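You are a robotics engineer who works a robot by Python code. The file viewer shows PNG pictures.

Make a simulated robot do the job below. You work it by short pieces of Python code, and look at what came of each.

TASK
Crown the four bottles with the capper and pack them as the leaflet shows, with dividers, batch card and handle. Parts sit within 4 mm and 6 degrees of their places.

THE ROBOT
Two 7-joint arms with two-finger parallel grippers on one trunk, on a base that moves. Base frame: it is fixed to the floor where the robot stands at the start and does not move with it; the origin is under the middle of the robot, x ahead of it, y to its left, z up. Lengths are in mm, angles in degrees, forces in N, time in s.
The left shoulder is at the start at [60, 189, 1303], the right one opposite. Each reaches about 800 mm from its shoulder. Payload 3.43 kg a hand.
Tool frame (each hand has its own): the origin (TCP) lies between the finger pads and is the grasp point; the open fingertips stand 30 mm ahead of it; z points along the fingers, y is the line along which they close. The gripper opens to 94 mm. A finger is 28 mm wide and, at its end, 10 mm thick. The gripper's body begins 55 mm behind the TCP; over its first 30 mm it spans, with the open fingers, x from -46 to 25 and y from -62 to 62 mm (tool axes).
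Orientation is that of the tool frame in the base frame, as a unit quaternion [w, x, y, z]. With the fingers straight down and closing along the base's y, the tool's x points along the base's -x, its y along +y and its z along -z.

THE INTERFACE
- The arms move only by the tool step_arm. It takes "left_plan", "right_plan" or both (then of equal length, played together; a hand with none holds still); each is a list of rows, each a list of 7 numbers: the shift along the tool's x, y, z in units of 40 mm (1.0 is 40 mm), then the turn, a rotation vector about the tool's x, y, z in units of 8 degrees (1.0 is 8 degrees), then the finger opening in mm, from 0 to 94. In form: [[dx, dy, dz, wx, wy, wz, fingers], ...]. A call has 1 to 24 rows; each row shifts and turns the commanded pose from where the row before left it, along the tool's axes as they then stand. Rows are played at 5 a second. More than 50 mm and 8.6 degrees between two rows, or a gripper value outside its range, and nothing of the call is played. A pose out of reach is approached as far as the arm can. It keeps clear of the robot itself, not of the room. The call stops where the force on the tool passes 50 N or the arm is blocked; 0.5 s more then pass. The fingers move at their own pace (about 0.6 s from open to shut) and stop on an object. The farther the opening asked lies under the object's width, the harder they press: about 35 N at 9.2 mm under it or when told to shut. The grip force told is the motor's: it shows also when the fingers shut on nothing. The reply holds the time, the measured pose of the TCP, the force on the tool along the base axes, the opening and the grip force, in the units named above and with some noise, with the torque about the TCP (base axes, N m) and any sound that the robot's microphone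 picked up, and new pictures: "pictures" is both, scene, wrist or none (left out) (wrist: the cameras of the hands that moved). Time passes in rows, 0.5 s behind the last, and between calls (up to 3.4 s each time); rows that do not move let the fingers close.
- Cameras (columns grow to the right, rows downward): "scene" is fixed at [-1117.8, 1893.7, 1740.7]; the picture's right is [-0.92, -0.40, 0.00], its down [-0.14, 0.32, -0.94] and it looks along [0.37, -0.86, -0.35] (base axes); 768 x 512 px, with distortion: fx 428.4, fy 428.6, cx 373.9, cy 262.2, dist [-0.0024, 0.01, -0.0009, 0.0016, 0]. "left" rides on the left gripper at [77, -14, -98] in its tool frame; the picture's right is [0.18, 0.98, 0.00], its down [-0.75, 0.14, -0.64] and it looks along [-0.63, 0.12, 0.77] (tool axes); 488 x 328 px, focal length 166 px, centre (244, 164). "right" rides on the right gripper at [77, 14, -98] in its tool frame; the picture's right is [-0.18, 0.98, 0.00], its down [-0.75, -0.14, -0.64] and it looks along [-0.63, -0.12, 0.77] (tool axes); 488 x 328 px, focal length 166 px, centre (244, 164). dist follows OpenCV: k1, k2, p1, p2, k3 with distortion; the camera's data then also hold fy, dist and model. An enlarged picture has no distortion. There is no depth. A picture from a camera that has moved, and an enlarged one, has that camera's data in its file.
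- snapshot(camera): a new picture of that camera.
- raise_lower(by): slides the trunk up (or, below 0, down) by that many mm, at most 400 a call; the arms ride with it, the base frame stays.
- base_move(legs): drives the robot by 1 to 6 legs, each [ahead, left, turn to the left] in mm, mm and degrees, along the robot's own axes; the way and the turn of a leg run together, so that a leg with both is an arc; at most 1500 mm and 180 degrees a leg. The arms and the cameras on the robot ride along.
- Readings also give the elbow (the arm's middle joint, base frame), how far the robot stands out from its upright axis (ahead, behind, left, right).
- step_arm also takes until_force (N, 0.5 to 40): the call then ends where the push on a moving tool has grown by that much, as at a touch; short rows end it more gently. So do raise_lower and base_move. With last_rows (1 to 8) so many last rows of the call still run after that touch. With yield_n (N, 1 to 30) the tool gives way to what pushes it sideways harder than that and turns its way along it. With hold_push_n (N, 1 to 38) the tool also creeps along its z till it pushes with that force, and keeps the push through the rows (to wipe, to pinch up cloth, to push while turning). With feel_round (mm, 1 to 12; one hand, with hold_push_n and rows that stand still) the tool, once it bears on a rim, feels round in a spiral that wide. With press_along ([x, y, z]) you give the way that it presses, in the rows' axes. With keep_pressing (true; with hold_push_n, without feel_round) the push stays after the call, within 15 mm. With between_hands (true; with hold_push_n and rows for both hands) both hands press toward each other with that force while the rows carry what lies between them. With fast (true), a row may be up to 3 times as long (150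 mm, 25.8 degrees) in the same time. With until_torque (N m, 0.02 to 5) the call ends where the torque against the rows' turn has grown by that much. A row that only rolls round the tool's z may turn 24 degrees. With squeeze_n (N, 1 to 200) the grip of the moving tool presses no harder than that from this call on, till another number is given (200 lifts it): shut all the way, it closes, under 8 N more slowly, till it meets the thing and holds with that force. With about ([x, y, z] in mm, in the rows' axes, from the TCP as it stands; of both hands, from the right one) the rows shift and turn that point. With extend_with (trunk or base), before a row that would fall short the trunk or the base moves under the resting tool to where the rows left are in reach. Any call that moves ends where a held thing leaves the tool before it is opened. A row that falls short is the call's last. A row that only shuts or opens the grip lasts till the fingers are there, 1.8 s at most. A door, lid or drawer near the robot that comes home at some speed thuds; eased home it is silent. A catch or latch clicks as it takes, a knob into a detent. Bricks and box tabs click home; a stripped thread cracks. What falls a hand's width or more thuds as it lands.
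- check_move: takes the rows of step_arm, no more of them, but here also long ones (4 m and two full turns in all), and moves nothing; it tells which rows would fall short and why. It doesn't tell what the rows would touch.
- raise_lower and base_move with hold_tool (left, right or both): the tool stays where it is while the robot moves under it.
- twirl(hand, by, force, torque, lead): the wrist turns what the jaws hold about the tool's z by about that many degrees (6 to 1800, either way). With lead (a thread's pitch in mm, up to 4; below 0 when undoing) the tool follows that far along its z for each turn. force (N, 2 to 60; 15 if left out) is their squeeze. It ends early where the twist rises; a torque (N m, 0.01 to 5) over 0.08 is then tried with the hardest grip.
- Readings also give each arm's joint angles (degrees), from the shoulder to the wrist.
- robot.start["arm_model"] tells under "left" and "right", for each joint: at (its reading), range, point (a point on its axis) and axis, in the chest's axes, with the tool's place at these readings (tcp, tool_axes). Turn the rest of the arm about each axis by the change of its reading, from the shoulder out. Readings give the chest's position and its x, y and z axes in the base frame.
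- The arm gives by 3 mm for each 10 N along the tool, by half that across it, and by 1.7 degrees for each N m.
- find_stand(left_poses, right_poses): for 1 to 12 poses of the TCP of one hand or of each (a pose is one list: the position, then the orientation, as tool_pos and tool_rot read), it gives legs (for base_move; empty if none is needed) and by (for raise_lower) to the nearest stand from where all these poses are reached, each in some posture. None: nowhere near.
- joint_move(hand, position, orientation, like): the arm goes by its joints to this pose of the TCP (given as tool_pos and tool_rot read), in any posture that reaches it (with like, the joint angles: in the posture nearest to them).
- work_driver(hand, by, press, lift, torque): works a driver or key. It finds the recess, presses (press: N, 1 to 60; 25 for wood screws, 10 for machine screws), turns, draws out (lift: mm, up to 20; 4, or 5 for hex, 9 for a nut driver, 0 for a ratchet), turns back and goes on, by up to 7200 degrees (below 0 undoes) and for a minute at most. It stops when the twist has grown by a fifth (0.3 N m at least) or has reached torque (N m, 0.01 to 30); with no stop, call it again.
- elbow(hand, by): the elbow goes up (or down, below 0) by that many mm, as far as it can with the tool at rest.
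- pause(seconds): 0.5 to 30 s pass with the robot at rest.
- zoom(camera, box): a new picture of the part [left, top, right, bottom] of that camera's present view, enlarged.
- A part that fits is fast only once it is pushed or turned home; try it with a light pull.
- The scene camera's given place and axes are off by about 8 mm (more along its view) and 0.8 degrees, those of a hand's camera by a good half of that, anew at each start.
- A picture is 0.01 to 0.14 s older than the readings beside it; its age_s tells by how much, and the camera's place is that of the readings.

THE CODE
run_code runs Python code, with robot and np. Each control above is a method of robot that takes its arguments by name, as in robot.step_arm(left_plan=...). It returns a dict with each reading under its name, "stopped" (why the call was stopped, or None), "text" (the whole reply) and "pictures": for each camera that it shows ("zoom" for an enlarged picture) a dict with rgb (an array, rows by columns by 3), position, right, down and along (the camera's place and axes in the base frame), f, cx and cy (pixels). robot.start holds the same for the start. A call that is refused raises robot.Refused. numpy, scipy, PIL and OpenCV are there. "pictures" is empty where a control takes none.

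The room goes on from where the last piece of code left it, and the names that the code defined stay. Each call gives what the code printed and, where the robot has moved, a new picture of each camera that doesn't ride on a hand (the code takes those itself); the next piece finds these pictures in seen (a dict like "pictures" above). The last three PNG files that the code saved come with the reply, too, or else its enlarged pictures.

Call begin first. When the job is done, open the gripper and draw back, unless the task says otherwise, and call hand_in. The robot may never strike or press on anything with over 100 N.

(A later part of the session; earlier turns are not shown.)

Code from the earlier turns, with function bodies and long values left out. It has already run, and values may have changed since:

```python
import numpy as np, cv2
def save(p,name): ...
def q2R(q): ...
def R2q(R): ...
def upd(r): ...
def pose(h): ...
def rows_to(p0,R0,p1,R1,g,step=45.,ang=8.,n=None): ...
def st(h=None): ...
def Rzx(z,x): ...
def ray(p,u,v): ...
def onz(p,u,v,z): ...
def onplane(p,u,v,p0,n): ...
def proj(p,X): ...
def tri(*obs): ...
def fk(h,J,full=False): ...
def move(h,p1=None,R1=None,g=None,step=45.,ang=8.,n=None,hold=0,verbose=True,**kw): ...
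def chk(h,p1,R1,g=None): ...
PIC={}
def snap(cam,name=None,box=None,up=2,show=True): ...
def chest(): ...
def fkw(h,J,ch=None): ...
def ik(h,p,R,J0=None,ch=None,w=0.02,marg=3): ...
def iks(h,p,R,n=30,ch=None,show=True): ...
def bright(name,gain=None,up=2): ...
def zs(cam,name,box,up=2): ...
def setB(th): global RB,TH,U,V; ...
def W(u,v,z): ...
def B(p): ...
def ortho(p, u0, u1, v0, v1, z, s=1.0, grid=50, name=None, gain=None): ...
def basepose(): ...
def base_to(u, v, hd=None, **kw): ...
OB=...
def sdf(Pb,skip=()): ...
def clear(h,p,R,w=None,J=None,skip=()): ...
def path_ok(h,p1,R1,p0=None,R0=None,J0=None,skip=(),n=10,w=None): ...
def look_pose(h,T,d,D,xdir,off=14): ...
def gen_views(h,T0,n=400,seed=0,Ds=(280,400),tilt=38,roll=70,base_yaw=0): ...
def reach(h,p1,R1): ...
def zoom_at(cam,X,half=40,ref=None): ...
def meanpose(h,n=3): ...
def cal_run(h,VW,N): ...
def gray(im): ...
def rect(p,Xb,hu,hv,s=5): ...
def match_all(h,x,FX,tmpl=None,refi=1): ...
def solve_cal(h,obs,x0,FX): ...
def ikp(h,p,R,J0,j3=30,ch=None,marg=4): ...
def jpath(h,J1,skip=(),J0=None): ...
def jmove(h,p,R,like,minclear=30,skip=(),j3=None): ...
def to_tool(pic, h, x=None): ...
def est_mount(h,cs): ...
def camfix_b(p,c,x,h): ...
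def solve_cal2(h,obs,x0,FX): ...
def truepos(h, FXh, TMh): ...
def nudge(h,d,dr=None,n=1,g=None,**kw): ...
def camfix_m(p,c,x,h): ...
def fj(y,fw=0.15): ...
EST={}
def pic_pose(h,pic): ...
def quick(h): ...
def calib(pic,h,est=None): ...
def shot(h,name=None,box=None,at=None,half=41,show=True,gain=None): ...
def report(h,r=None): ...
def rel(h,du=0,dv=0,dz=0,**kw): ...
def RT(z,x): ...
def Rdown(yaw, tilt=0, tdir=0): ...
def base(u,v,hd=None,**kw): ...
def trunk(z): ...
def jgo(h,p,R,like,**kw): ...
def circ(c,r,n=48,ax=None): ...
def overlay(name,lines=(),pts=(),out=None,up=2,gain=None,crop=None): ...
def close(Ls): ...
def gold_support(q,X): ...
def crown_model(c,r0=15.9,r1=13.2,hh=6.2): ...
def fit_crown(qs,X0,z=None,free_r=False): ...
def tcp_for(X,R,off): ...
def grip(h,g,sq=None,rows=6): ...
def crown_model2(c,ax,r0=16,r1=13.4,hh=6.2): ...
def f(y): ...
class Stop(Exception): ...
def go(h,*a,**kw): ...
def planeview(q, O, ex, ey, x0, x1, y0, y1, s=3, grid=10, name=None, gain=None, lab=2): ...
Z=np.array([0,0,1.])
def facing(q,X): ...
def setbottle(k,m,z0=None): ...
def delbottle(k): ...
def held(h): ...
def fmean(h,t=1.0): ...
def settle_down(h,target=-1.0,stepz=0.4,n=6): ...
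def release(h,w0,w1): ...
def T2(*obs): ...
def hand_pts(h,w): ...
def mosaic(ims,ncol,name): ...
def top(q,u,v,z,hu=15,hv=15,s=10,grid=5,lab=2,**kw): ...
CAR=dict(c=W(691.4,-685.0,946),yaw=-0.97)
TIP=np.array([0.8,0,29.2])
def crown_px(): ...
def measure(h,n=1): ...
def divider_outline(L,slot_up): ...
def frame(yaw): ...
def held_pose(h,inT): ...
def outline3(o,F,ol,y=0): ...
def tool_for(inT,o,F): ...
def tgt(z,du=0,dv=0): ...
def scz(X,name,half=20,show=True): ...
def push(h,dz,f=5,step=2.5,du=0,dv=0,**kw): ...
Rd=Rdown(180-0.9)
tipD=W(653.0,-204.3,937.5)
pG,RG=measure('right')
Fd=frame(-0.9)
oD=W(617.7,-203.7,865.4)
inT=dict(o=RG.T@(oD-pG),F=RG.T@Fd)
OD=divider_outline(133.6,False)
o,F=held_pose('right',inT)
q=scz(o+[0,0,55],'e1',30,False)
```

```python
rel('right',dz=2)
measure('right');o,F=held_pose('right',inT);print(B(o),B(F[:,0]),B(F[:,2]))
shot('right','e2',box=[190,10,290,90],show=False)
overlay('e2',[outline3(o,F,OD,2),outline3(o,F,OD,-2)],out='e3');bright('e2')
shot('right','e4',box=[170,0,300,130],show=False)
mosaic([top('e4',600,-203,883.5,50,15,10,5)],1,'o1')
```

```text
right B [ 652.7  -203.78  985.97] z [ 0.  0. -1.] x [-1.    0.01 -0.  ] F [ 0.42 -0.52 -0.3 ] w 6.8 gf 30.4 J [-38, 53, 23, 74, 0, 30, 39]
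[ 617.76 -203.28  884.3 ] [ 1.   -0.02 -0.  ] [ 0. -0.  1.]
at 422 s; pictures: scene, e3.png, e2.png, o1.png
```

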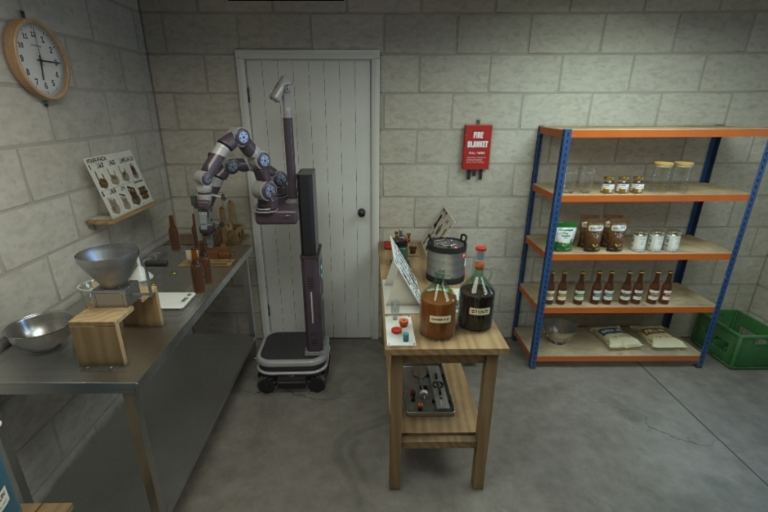

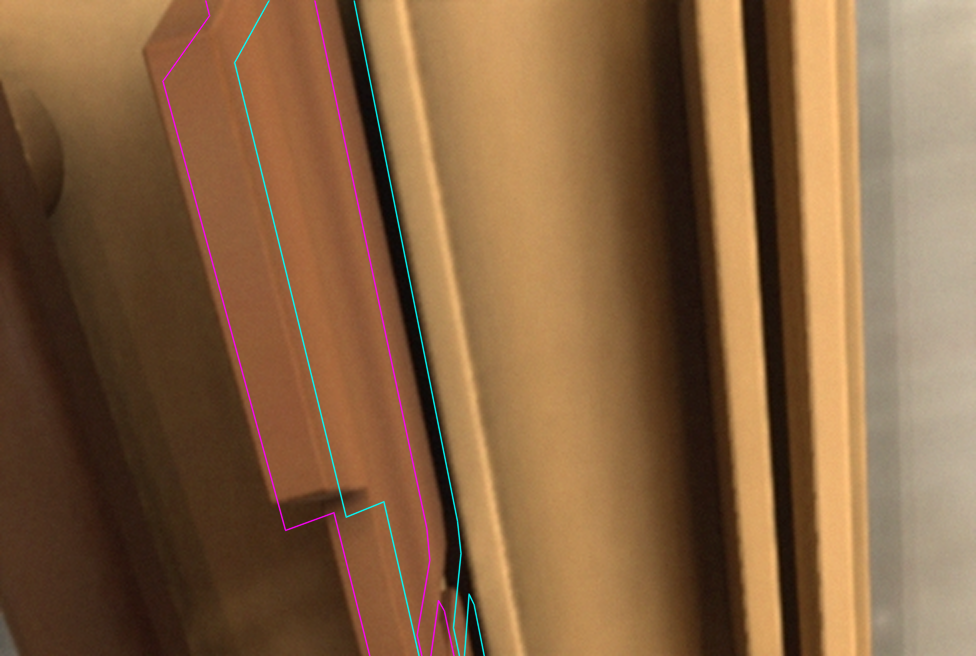

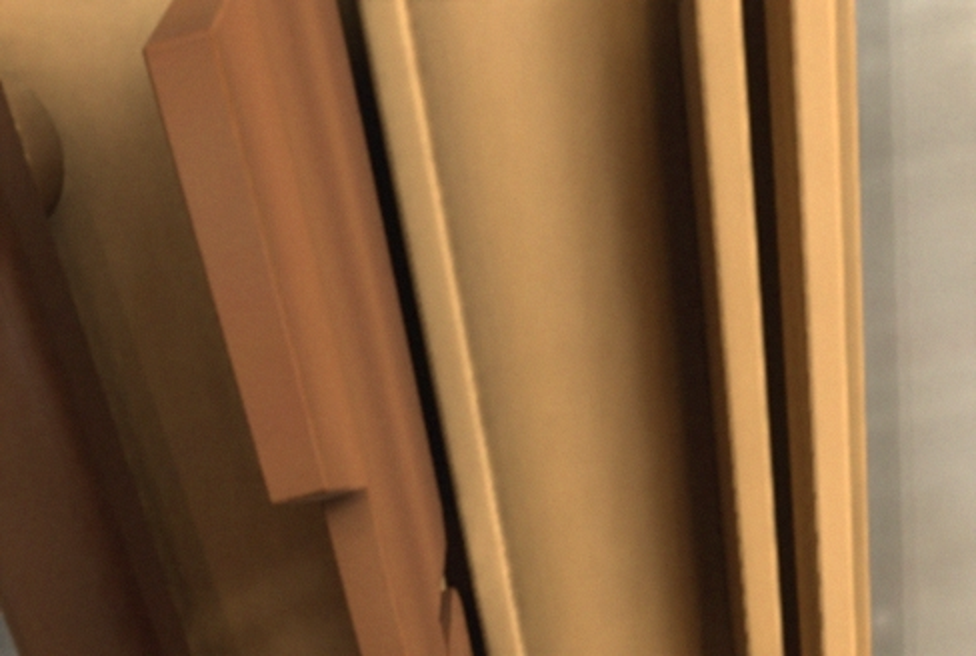

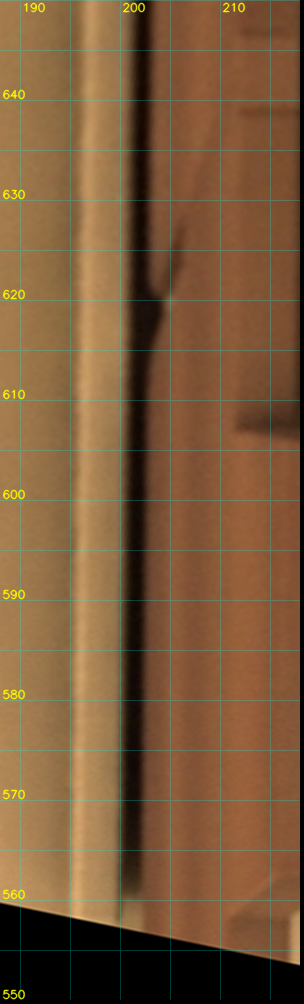

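```python
rel('right',dv=1.8,dz=1)
hit=push('right',-24,4,2)
d=B(EST['right'][0]-pG);print('at',d)
if abs(d[2])<3:
    release('right',7,20)
    rel('right',dz=4)
    go('right',tcp_for(W(653.5,-203.2,940.5),Rd,TIP),Rd,fine=1)
    grip('right',10,30,3);grip('right',0,30,6)
    pG,RG=measure('right');print(B(pG))
```

```text
right B [ 653.5  -202.32  985.62] z [ 0.  0. -1.] x [-1.    0.01 -0.  ] F [-0.04  1.12 -0.1 ] w 6.8 gf 30.4 J [-38, 52, 23, 74, 0, 30, 39]
moved [ -1.47  -0.14 -20.3 ] now [ 652.03 -202.46  965.32] F [-0.2  -0.14 -0.19] T [ 0.01 -0.04 -0.03] | stopped in row 12 (right hand): the force on the tool change []
at [-1.31  0.79 -0.45]
released w 19.8 [-0.69  0.42  1.2 ] None []
right B [ 652.03 -202.46  969.32] z [ 0.  0. -1.] x [-1.    0.01 -0.  ] F [-0.45  0.21 -0.5 ] w 19.8 gf 0.0 J [-38, 56, 23, 72, 0, 29, 39]
right B [ 654.3  -203.21  969.7 ] z [ 0.  0. -1.] x [-1.    0.02  0.  ] F [-1.26  0.14  0.6 ] w 19.8 gf 0.2 J [-38, 55, 23, 72, 0, 29, 40]
right w 9.8 gf 0.0 F [-0.12  0.34 -0.07] None
right w 2.7 gf 34.9 F [ 0.18 -0.41  0.32] None
[ 653.68 -203.2   970.13]
at 434 s; pictures: scene
```

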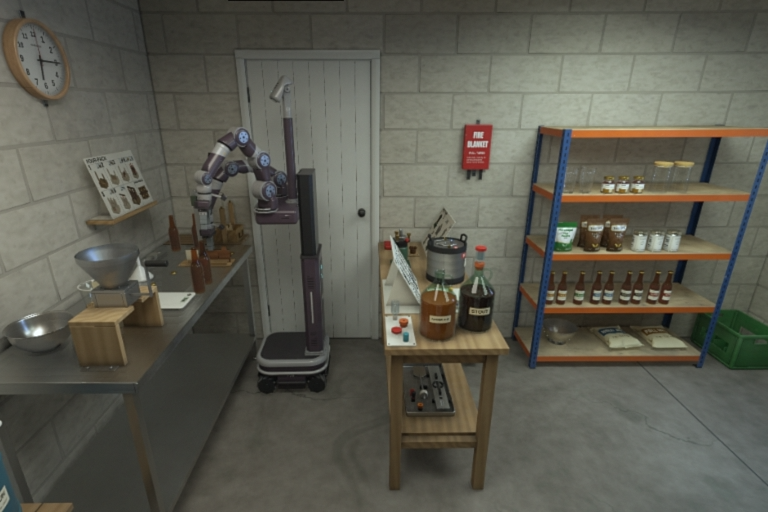

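```python
for i in range(2): push('right',15,6,5)
rel('right',dz=70,skip=('rack',))
go('right',W(600,-130,1090),Rd,step=25)
Fd=frame(-0.9);oD=W(616.0,-202.7,865.4)
inT=dict(o=RG.T@(oD-pG),F=RG.T@Fd);print(inT);inT['o'][1]=0;inT['F']=np.diag([-1.,1,-1])
measure('right');o,F=held_pose('right',inT)
shot('right','e2',box=[180,0,320,94],show=False)
overlay('e2',[outline3(o,F,OD,2),outline3(o,F,OD,-2)],out='e3');bright('e2')
```

```text
moved [ 0.59  0.31 14.89] now [ 654.26 -202.89  985.02] F [-0.16 -0.22 -0.48] T [-0.    0.01  0.  ] |  []
moved [ 0.32 -0.67 15.53] now [ 654.29 -203.72 1000.61] F [ 0.2   0.07 -0.28] T [-0.01  0.   -0.04] |  []
right B [ 653.66 -203.81 1071.65] z [-0.   -0.01 -1.  ] x [-1.    0.01  0.  ] F [0.02 0.76 0.7 ] w 2.7 gf 34.7 J [-38, 42, 21, 79, 0, 38, 40]
right B [ 598.71 -128.38 1089.27] z [ 0.  0. -1.] x [-1.    0.02 -0.  ] F [ 0.28 -0.35 -0.8 ] w 2.7 gf 35.4 J [-49, 42, 19, 77, 0, 42, 51]
{'o': array([ 37.59,   0.6 , 104.76]), 'F': array([[-1.  , -0.  ,  0.  ],
       [-0.  ,  1.  , -0.01],
       [-0.  , -0.01, -1.  ]])}
at 440 s; pictures: scene, e3.png, e2.png
```

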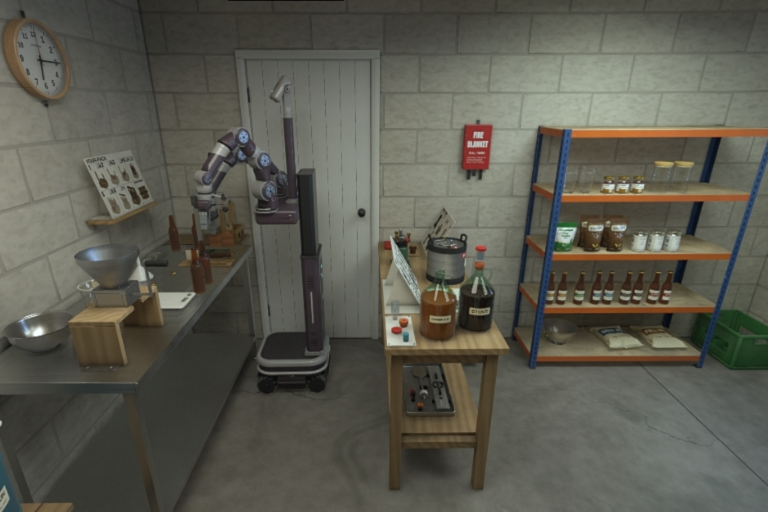

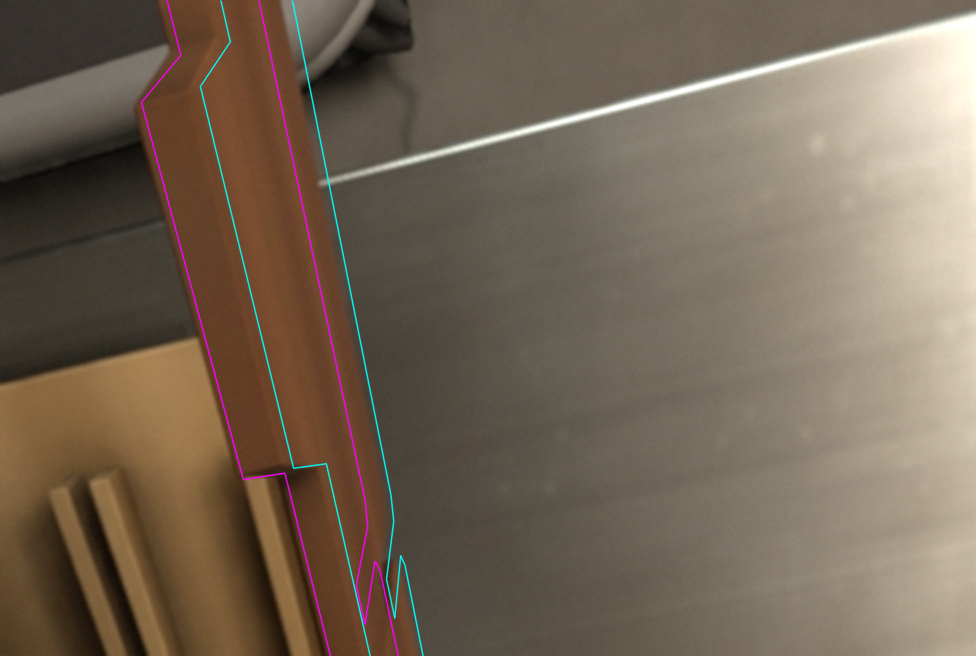

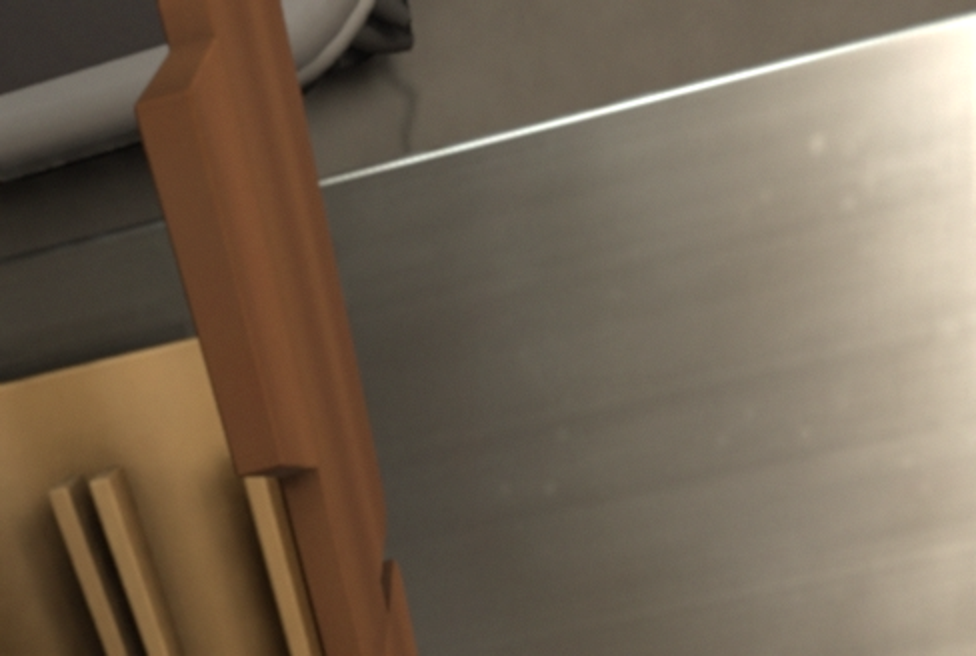

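```python
inT['o'][1]=-1.0
CAR['c']=W(691.5,-685.1,946)
Ft=frame(CAR['yaw'])
go('right',W(570,-300,1130),Rdown(180),step=25)
go('right',W(560,-540,1170),Rdown(180),step=25)
go('right',*tgt(1060,-120),step=25)
go('right',*tgt(1040),step=20)
go('right',*tgt(975),step=15,fine=1,minclear=0)
go('right',*tgt(953),step=8,fine=1)
measure('right');o,F=held_pose('right',inT);print(B(o),B(F[:,0]),B(F[:,2]))
scz(W(691,-700,970),'e1',16)
shot('right','e2',box=[160,0,340,120]);
```

```text
right B [ 569.74 -300.96 1127.81] z [ 0. -0. -1.] x [-1.    0.01 -0.  ] F [-0.55  0.25 -0.3 ] w 2.7 gf 34.7 J [-34, 14, 29, 108, 0, 29, 35]
right B [ 561.76 -540.38 1169.23] z [ 0.  0. -1.] x [-1. -0. -0.] F [-0.32  0.26 -0.4 ] w 2.7 gf 35.2 J [12, -1, 29, 122, 0, 31, -12]
right B [ 608.64 -684.32 1165.75] z [-0. -0. -1.] x [-1.    0.01  0.  ] F [ 0.56 -0.7   0.2 ] w 2.7 gf 34.8 J [32, 16, 24, 101, 0, 39, -31]
right B [ 728.69 -686.35 1144.65] z [-0.  0. -1.] x [-1.    0.02  0.  ] F [ 0.2  -0.53  0.3 ] w 2.7 gf 34.6 J [25, 37, 16, 76, 0, 50, -24]
right B [ 729.11 -684.74 1079.76] z [ 0.  0. -1.] x [-1.    0.02  0.  ] F [-1.4   0.31 -0.6 ] w 2.7 gf 34.9 J [25, 44, 20, 75, 0, 42, -23]
right B [ 729.11 -684.74 1057.76] z [ 0.  0. -1.] x [-1.    0.02  0.  ] F [ 0.64 -0.51  0.1 ] w 2.7 gf 34.5 J [25, 46, 20, 73, 0, 40, -23]
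[ 691.71 -685.47  952.53] [ 1.   -0.02 -0.  ] [ 0. -0.  1.]
at 454 s; pictures: scene, e1.png, e2.png
```

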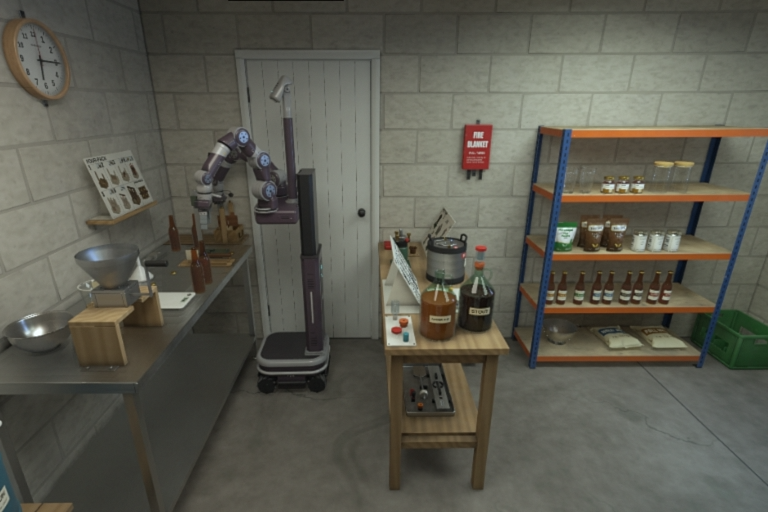

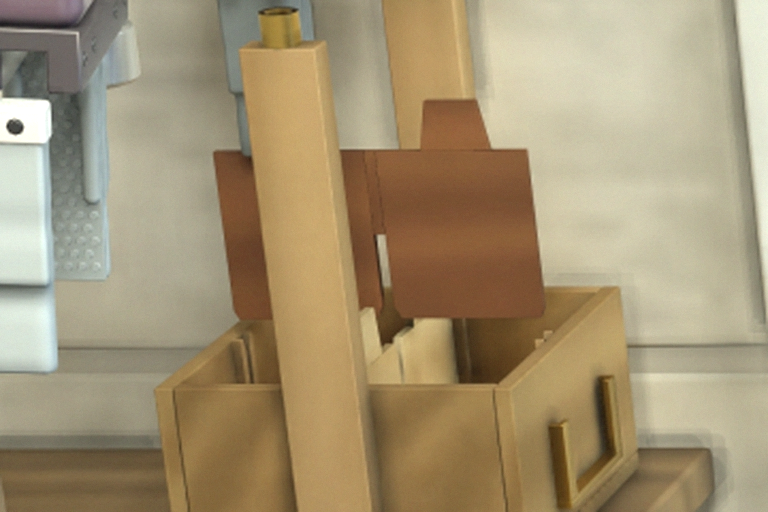

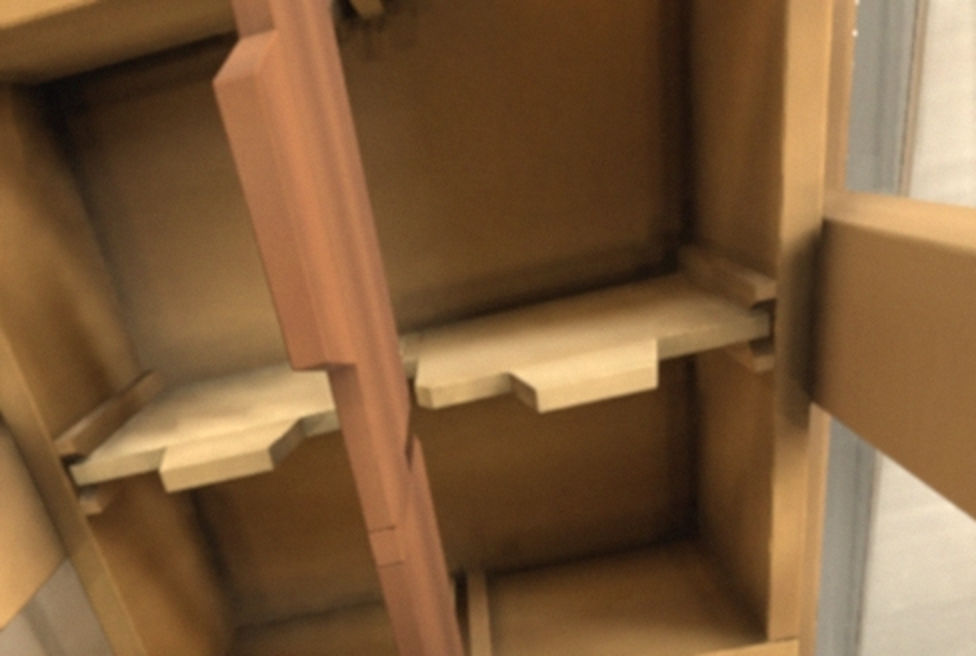

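```python
hit=push('right',-18,4,2,dv=0.4);print(B(held_pose('right',inT)[0]))
if not hit:
    hit=push('right',-22,5);print(B(held_pose('right',inT)[0]))
if not hit:
    hit=push('right',-22,5,2);print(B(held_pose('right',inT)[0]))
if not hit:
    hit=push('right',-28,5,2);print(B(held_pose('right',inT)[0]))
scz(W(691,-700,970),'e1',16)
shot('right','e2',box=[140,0,360,147]);
```

```text
moved [  0.08   0.35 -17.45] now [ 729.6  -684.86 1039.77] F [-0.26  0.63 -0.24] T [ 0.04  0.07 -0.05] |  []
[ 691.75 -685.1   934.81]
moved [  0.7   -0.86 -22.08] now [ 730.26 -685.69 1017.42] F [ 0.23  0.48 -0.75] T [ 0.03 -0.    0.  ] |  []
[ 692.1  -685.53  912.77]
moved [  1.5   -0.86 -20.03] now [ 731.41 -686.13  997.43] F [-0.49  0.95 -0.21] T [ 0.06  0.04 -0.05] |  []
[ 692.85 -685.96  891.76]
moved [  1.23  -0.34 -23.  ] now [ 731.89 -686.03  973.44] F [-0.16  0.11  0.27] T [ 0.05  0.01 -0.04] | stopped in row 14 (right hand): the force on the tool change []
[ 693.98 -686.01  868.79]
at 467 s; pictures: scene, e1.png, e2.png
```

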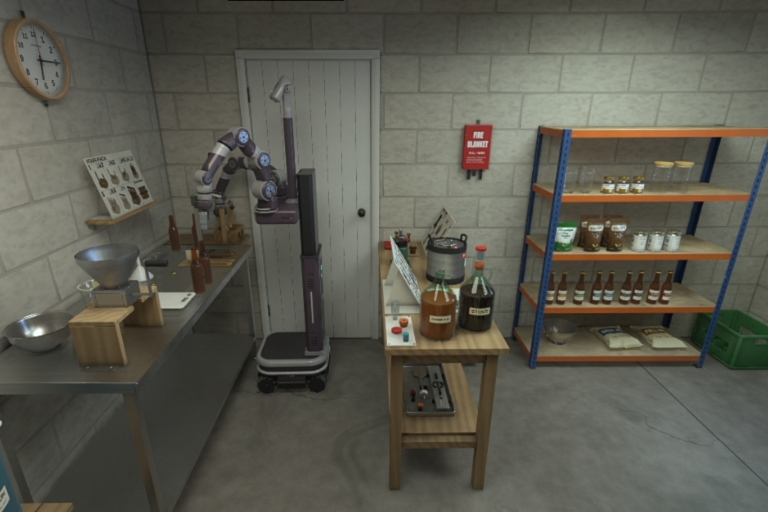

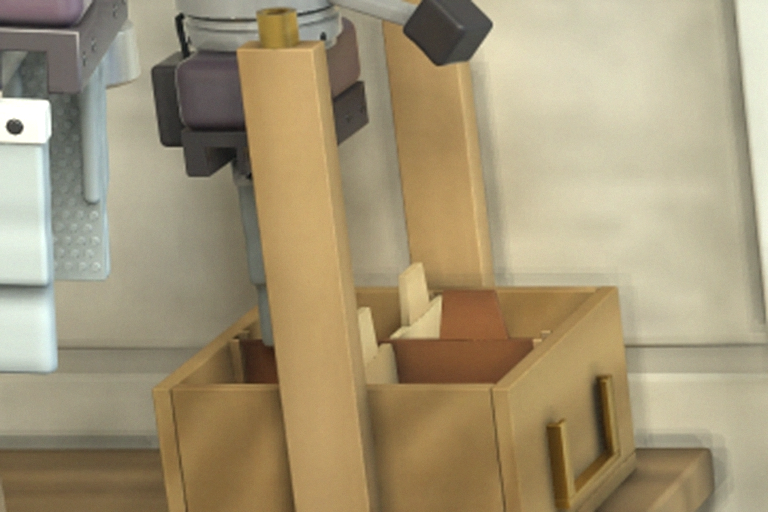

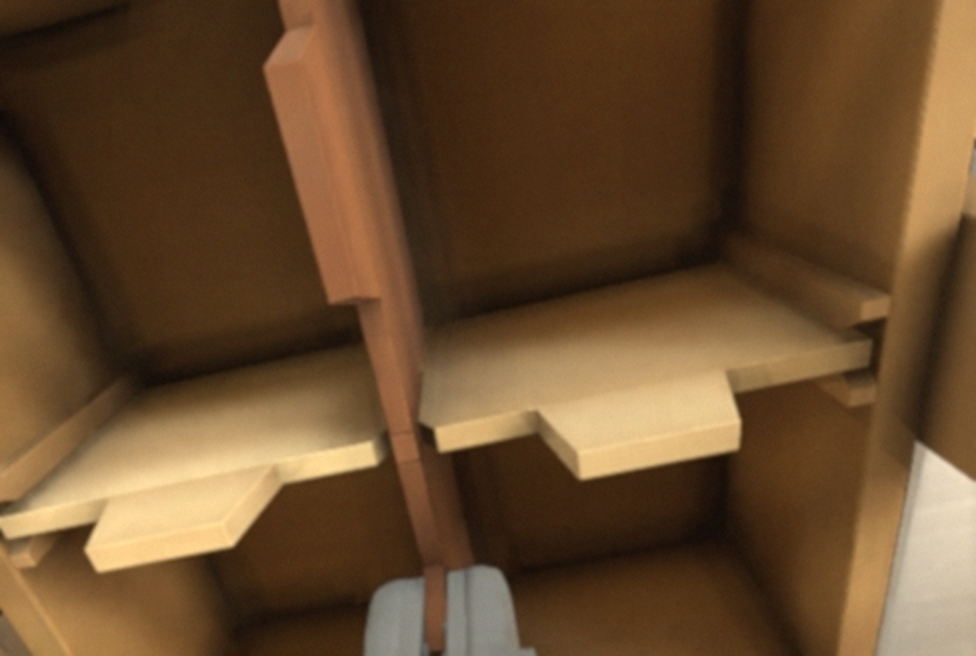

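```python
release('right',4,20)
hit=push('right',45,6,5)
go('right',EST['right'][0]+[0,0,60],minclear=-5)
go('right',W(650,-685,1150),Rdown(180,0,0),g=94)
measure('right');shot('right','w5a',at=W(690,-685,946),half=85)
go('right',W(530,-685,1020),Rdown(180,15,0))
measure('right');shot('right','p1',at=W(613,-684,910),half=55)
shot('right','p1l',at=W(613,-648,920),half=20);
```

```text
released w 20.2 [ 0.45  0.02 -0.5 ] None []
moved [-1.31 -0.26 44.75] now [ 730.58 -686.29 1018.2 ] F [ 0.05 -0.07 -0.07] T [ 0.02 -0.02  0.02] |  []
right B [ 730.8  -685.21 1077.24] z [-0.  0. -1.] x [-1.    0.02  0.  ] F [ 0.92 -0.64  0.4 ] w 20.2 gf 0.0 J [25, 44, 20, 74, 0, 42, -23]
right B [ 650.6  -685.26 1150.07] z [-0. -0. -1.] x [-1.  0.  0.] F [-0.57 -0.29 -0.1 ] w 94.0 gf 0.2 J [29, 23, 23, 93, 0, 41, -29]
right B [ 529.79 -686.41 1020.16] z [ 0.26  0.   -0.97] x [-0.97  0.   -0.26] F [-0.52 -0.42 -0.2 ] w 94.0 gf 0.0 J [48, -4, 82, 84, 55, 14, -101]
at 477 s; pictures: scene, w5a.png, p1.png, p1l.png
```

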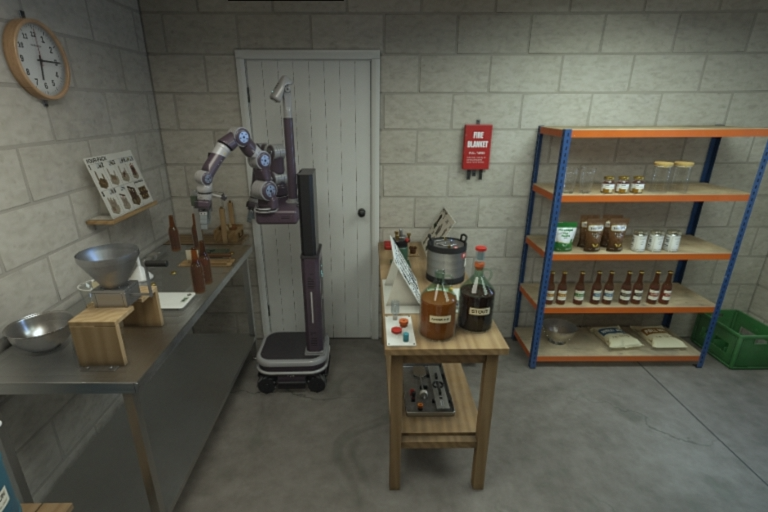

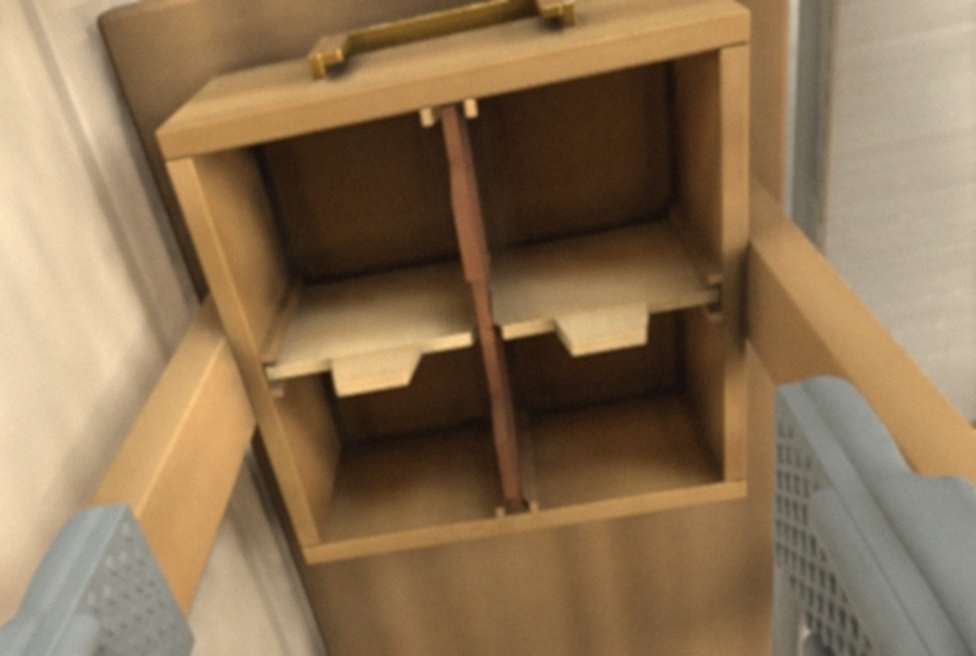

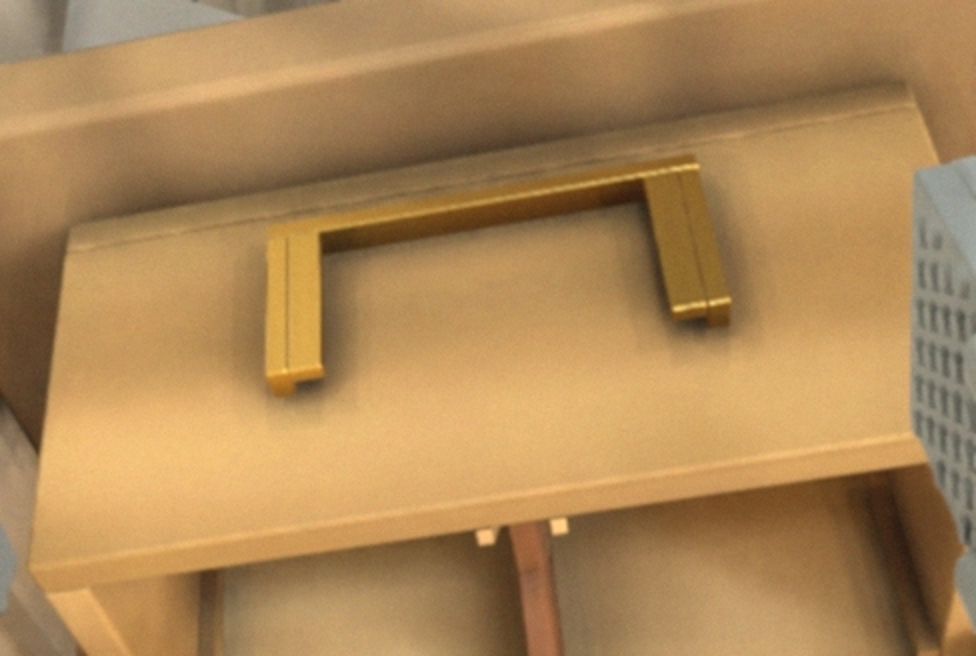

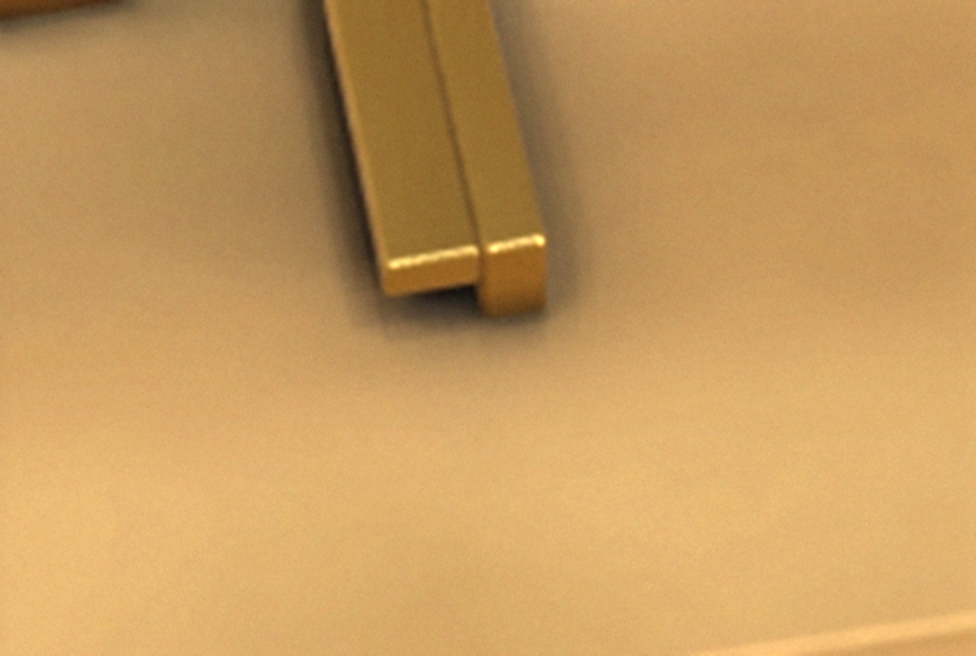

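```python
print('pocket outer front top corners'); a=T2(('p1',266,377),('w5a',308,57)); b=T2(('p1',731,298),('w5a',577,2))
print('rim front corners');c1_=T2(('p1',29,569),('w5a',157,132))
print('back rim');B1=onz(PIC['w5a'],307/2,563/2,946);B2=onz(PIC['w5a'],746/2,497/2,946);F1=onz(PIC['w5a'],157/2,132/2,946);F2=onz(PIC['w5a'],749/2,13/2,946);print(B(B1),B(B2),B(F1),B(F2),B((B1+B2+F1+F2)/4))
im1=planeview('p1',W(612,0,0),-V,Z,635,735,865,950,8,5)
im2=top('p1l',615,-650,B(a+b)[2]/2,10,10,25,1,lab=5)
mosaic([im1,im2],2,'o1')
```

```text
pocket outer front top corners
    [ 610.9 -724.1  913.8] [0.5, 0.5]
    [ 613.  -643.9  912. ] [0.6, 0.6]
rim front corners
    [ 616.9 -766.7  942.5] [0.5, 0.5]
back rim
[ 765.36 -769.25  946.  ] [ 768.42 -605.7   946.  ] [ 616.25 -766.    946.  ] [ 620.01 -603.17  946.  ] [ 692.51 -686.03  946.  ]
at 477 s; pictures: o1.png
```

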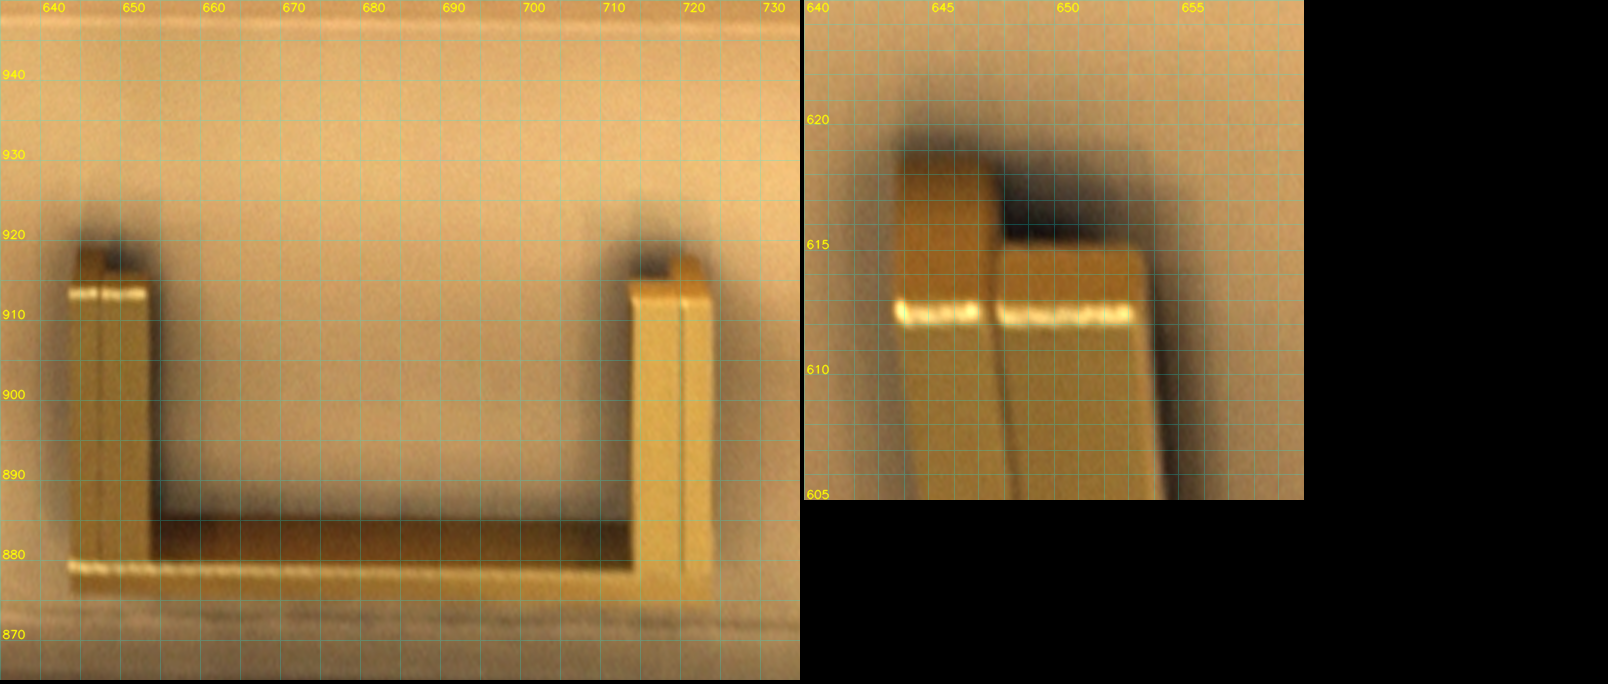

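```python
CAR=dict(c=W(692.5,-686.0,946),yaw=-1.15)
go('right',W(540,-640,1150),Rdown(180,5,0))
Rv=Rdown(-135,40,45)
print(reach('right',W(580,-560,1230),Rv))
jgo('right',W(580,-560,1230),Rv,[30,0,20,120,40,30,-90])
measure('right');shot('right','m1');shot('right','m1a',at=W(700,-390,1210),half=60)
scz(W(700,-390,1290),'e1',45);
```

```text
right B [ 541.08 -638.06 1150.63] z [ 0.09  0.   -1.  ] x [-1.   -0.01 -0.09] F [-0.12 -0.27  0.2 ] w 94.0 gf 0.1 J [34, 7, 22, 126, 9, 21, -42]
(True, 'every row is in reach')
plan [  41.   -0.   20.  130.   62.   46. -136.] 0.0 0.0 ((88.7, 'wallR', np.int64(82)), array([ 535., -640., 1151.]), array([ 580., -560., 1230.]))
right at [ 581.21 -559.09 1229.9 ] err [ 0.73  1.33 -0.1 ] J [41.1, -4.1, 26.9, 126.0, 60.8, 47.1, -135.1] None
right B [ 580.65 -559.69 1229.8 ] z [ 0.45  0.46 -0.77] x [-0.54 -0.54 -0.64] F [-0.74  0.56  0.5 ] w 94.0 gf 0.1 J [41, -4, 27, 126, 61, 47, -135]
at 482 s; pictures: scene, m1.png, m1a.png, e1.png
```

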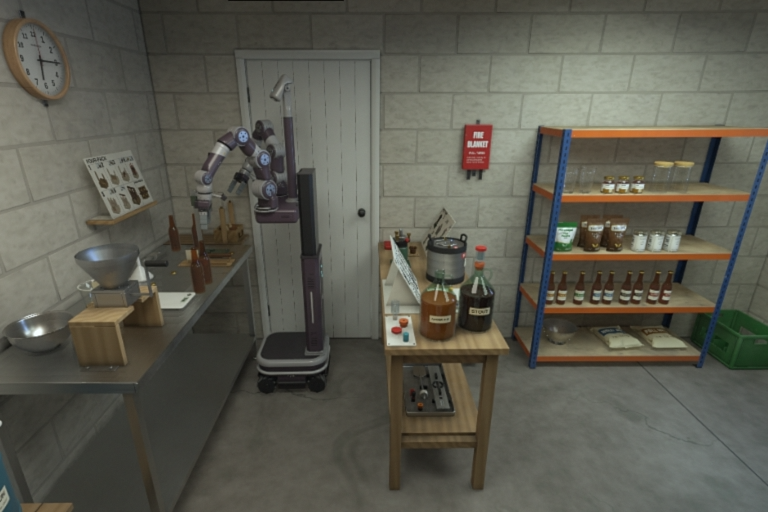

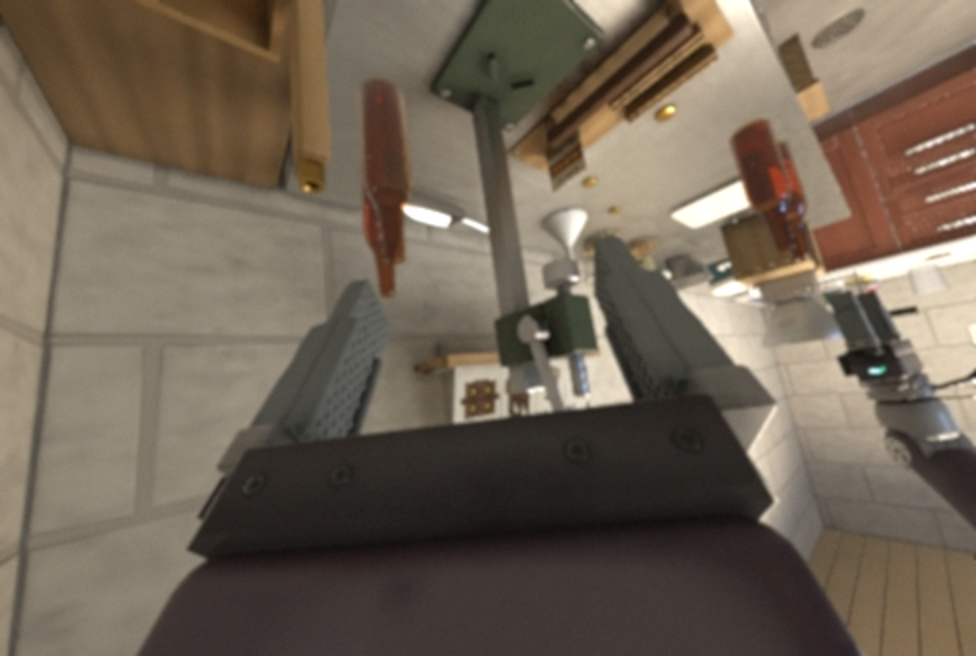

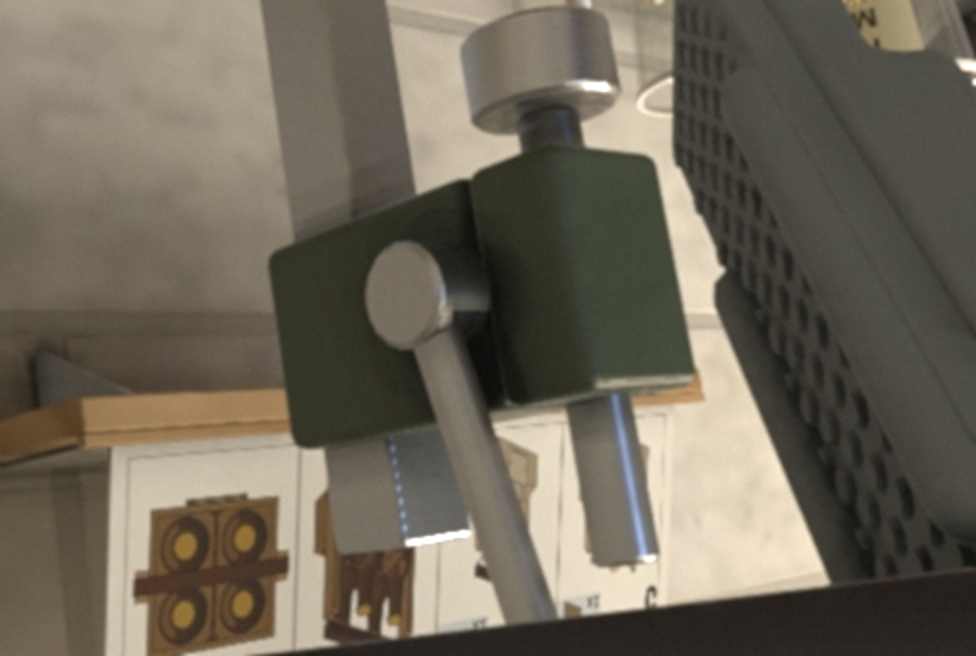

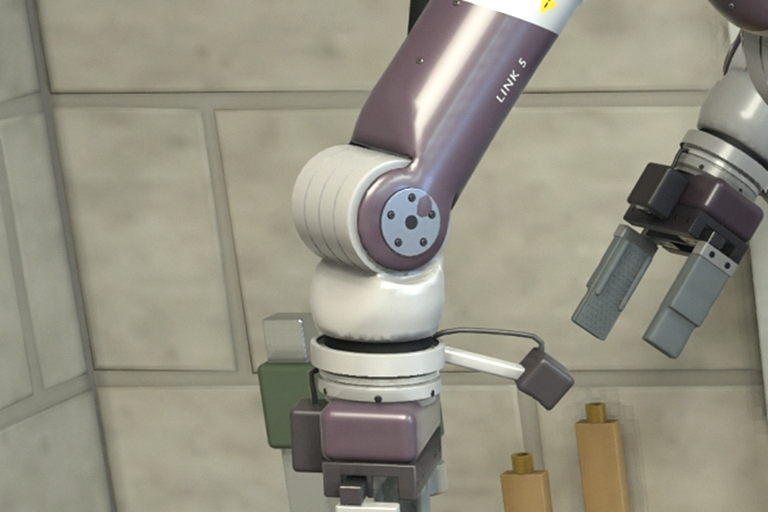

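```python
for tp,Rv in [(W(590,-500,1370),Rdown(-150,68,30)),(W(580,-490,1350),Rdown(-160,65,20)),(W(600,-510,1330),Rdown(-150,60,30))]:
    ok,t=reach('right',tp,Rv);print(ok,t,path_ok('right',tp,Rv))
    if ok: break
if ok:
    go('right',tp,Rv);measure('right');shot('right','m2');shot('right','m2a',at=W(710,-400,1200),half=60);shot('right','m2b',at=W(670,-413,1420),half=90);
```

```text
False right hand would fall short: row 7, 8, 9, 10, 11 (row 7: joint 4, 6 at its end (1 is at the shoulder); short by 9.0 mm and 2.0 degrees; another posture of the arm reaches the last pose; with extend_with the robot looks for a place from which the rows are in reach) ((49.3, 'lever', np.int64(18)), np.float64(15.6), np.float64(2.4), array([  34.,  -17.,    8.,  146.,   92.,   54., -132.]))
False right hand would fall short: row 9, 10, 11, 12 (row 9: joint 2, 4 at its end (1 is at the shoulder); short by 8.0 mm and 2.0 degrees; the last pose is in reach with the trunk moved by -250.0 mm; with extend_with the robot looks for a place from which the rows are in reach) ((48.0, 'lever', np.int64(18)), np.float64(34.1), np.float64(3.8), array([  34.,  -17.,   13.,  146.,   98.,   50., -136.]))
True every row is in reach ((43.6, 'lever', np.int64(18)), np.float64(0.0), np.float64(0.0), array([  36.,  -17.,   17.,  141.,   87.,   52., -134.]))
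right B [ 599.29 -512.96 1330.02] z [ 0.75  0.43 -0.5 ] x [-0.43 -0.25 -0.87] F [ 0.72 -0.11 -0.5 ] w 94.0 gf 0.0 J [38, -19, 20, 139, 86, 53, -133]
at 484 s; pictures: scene, m2.png, m2a.png, m2b.png
```

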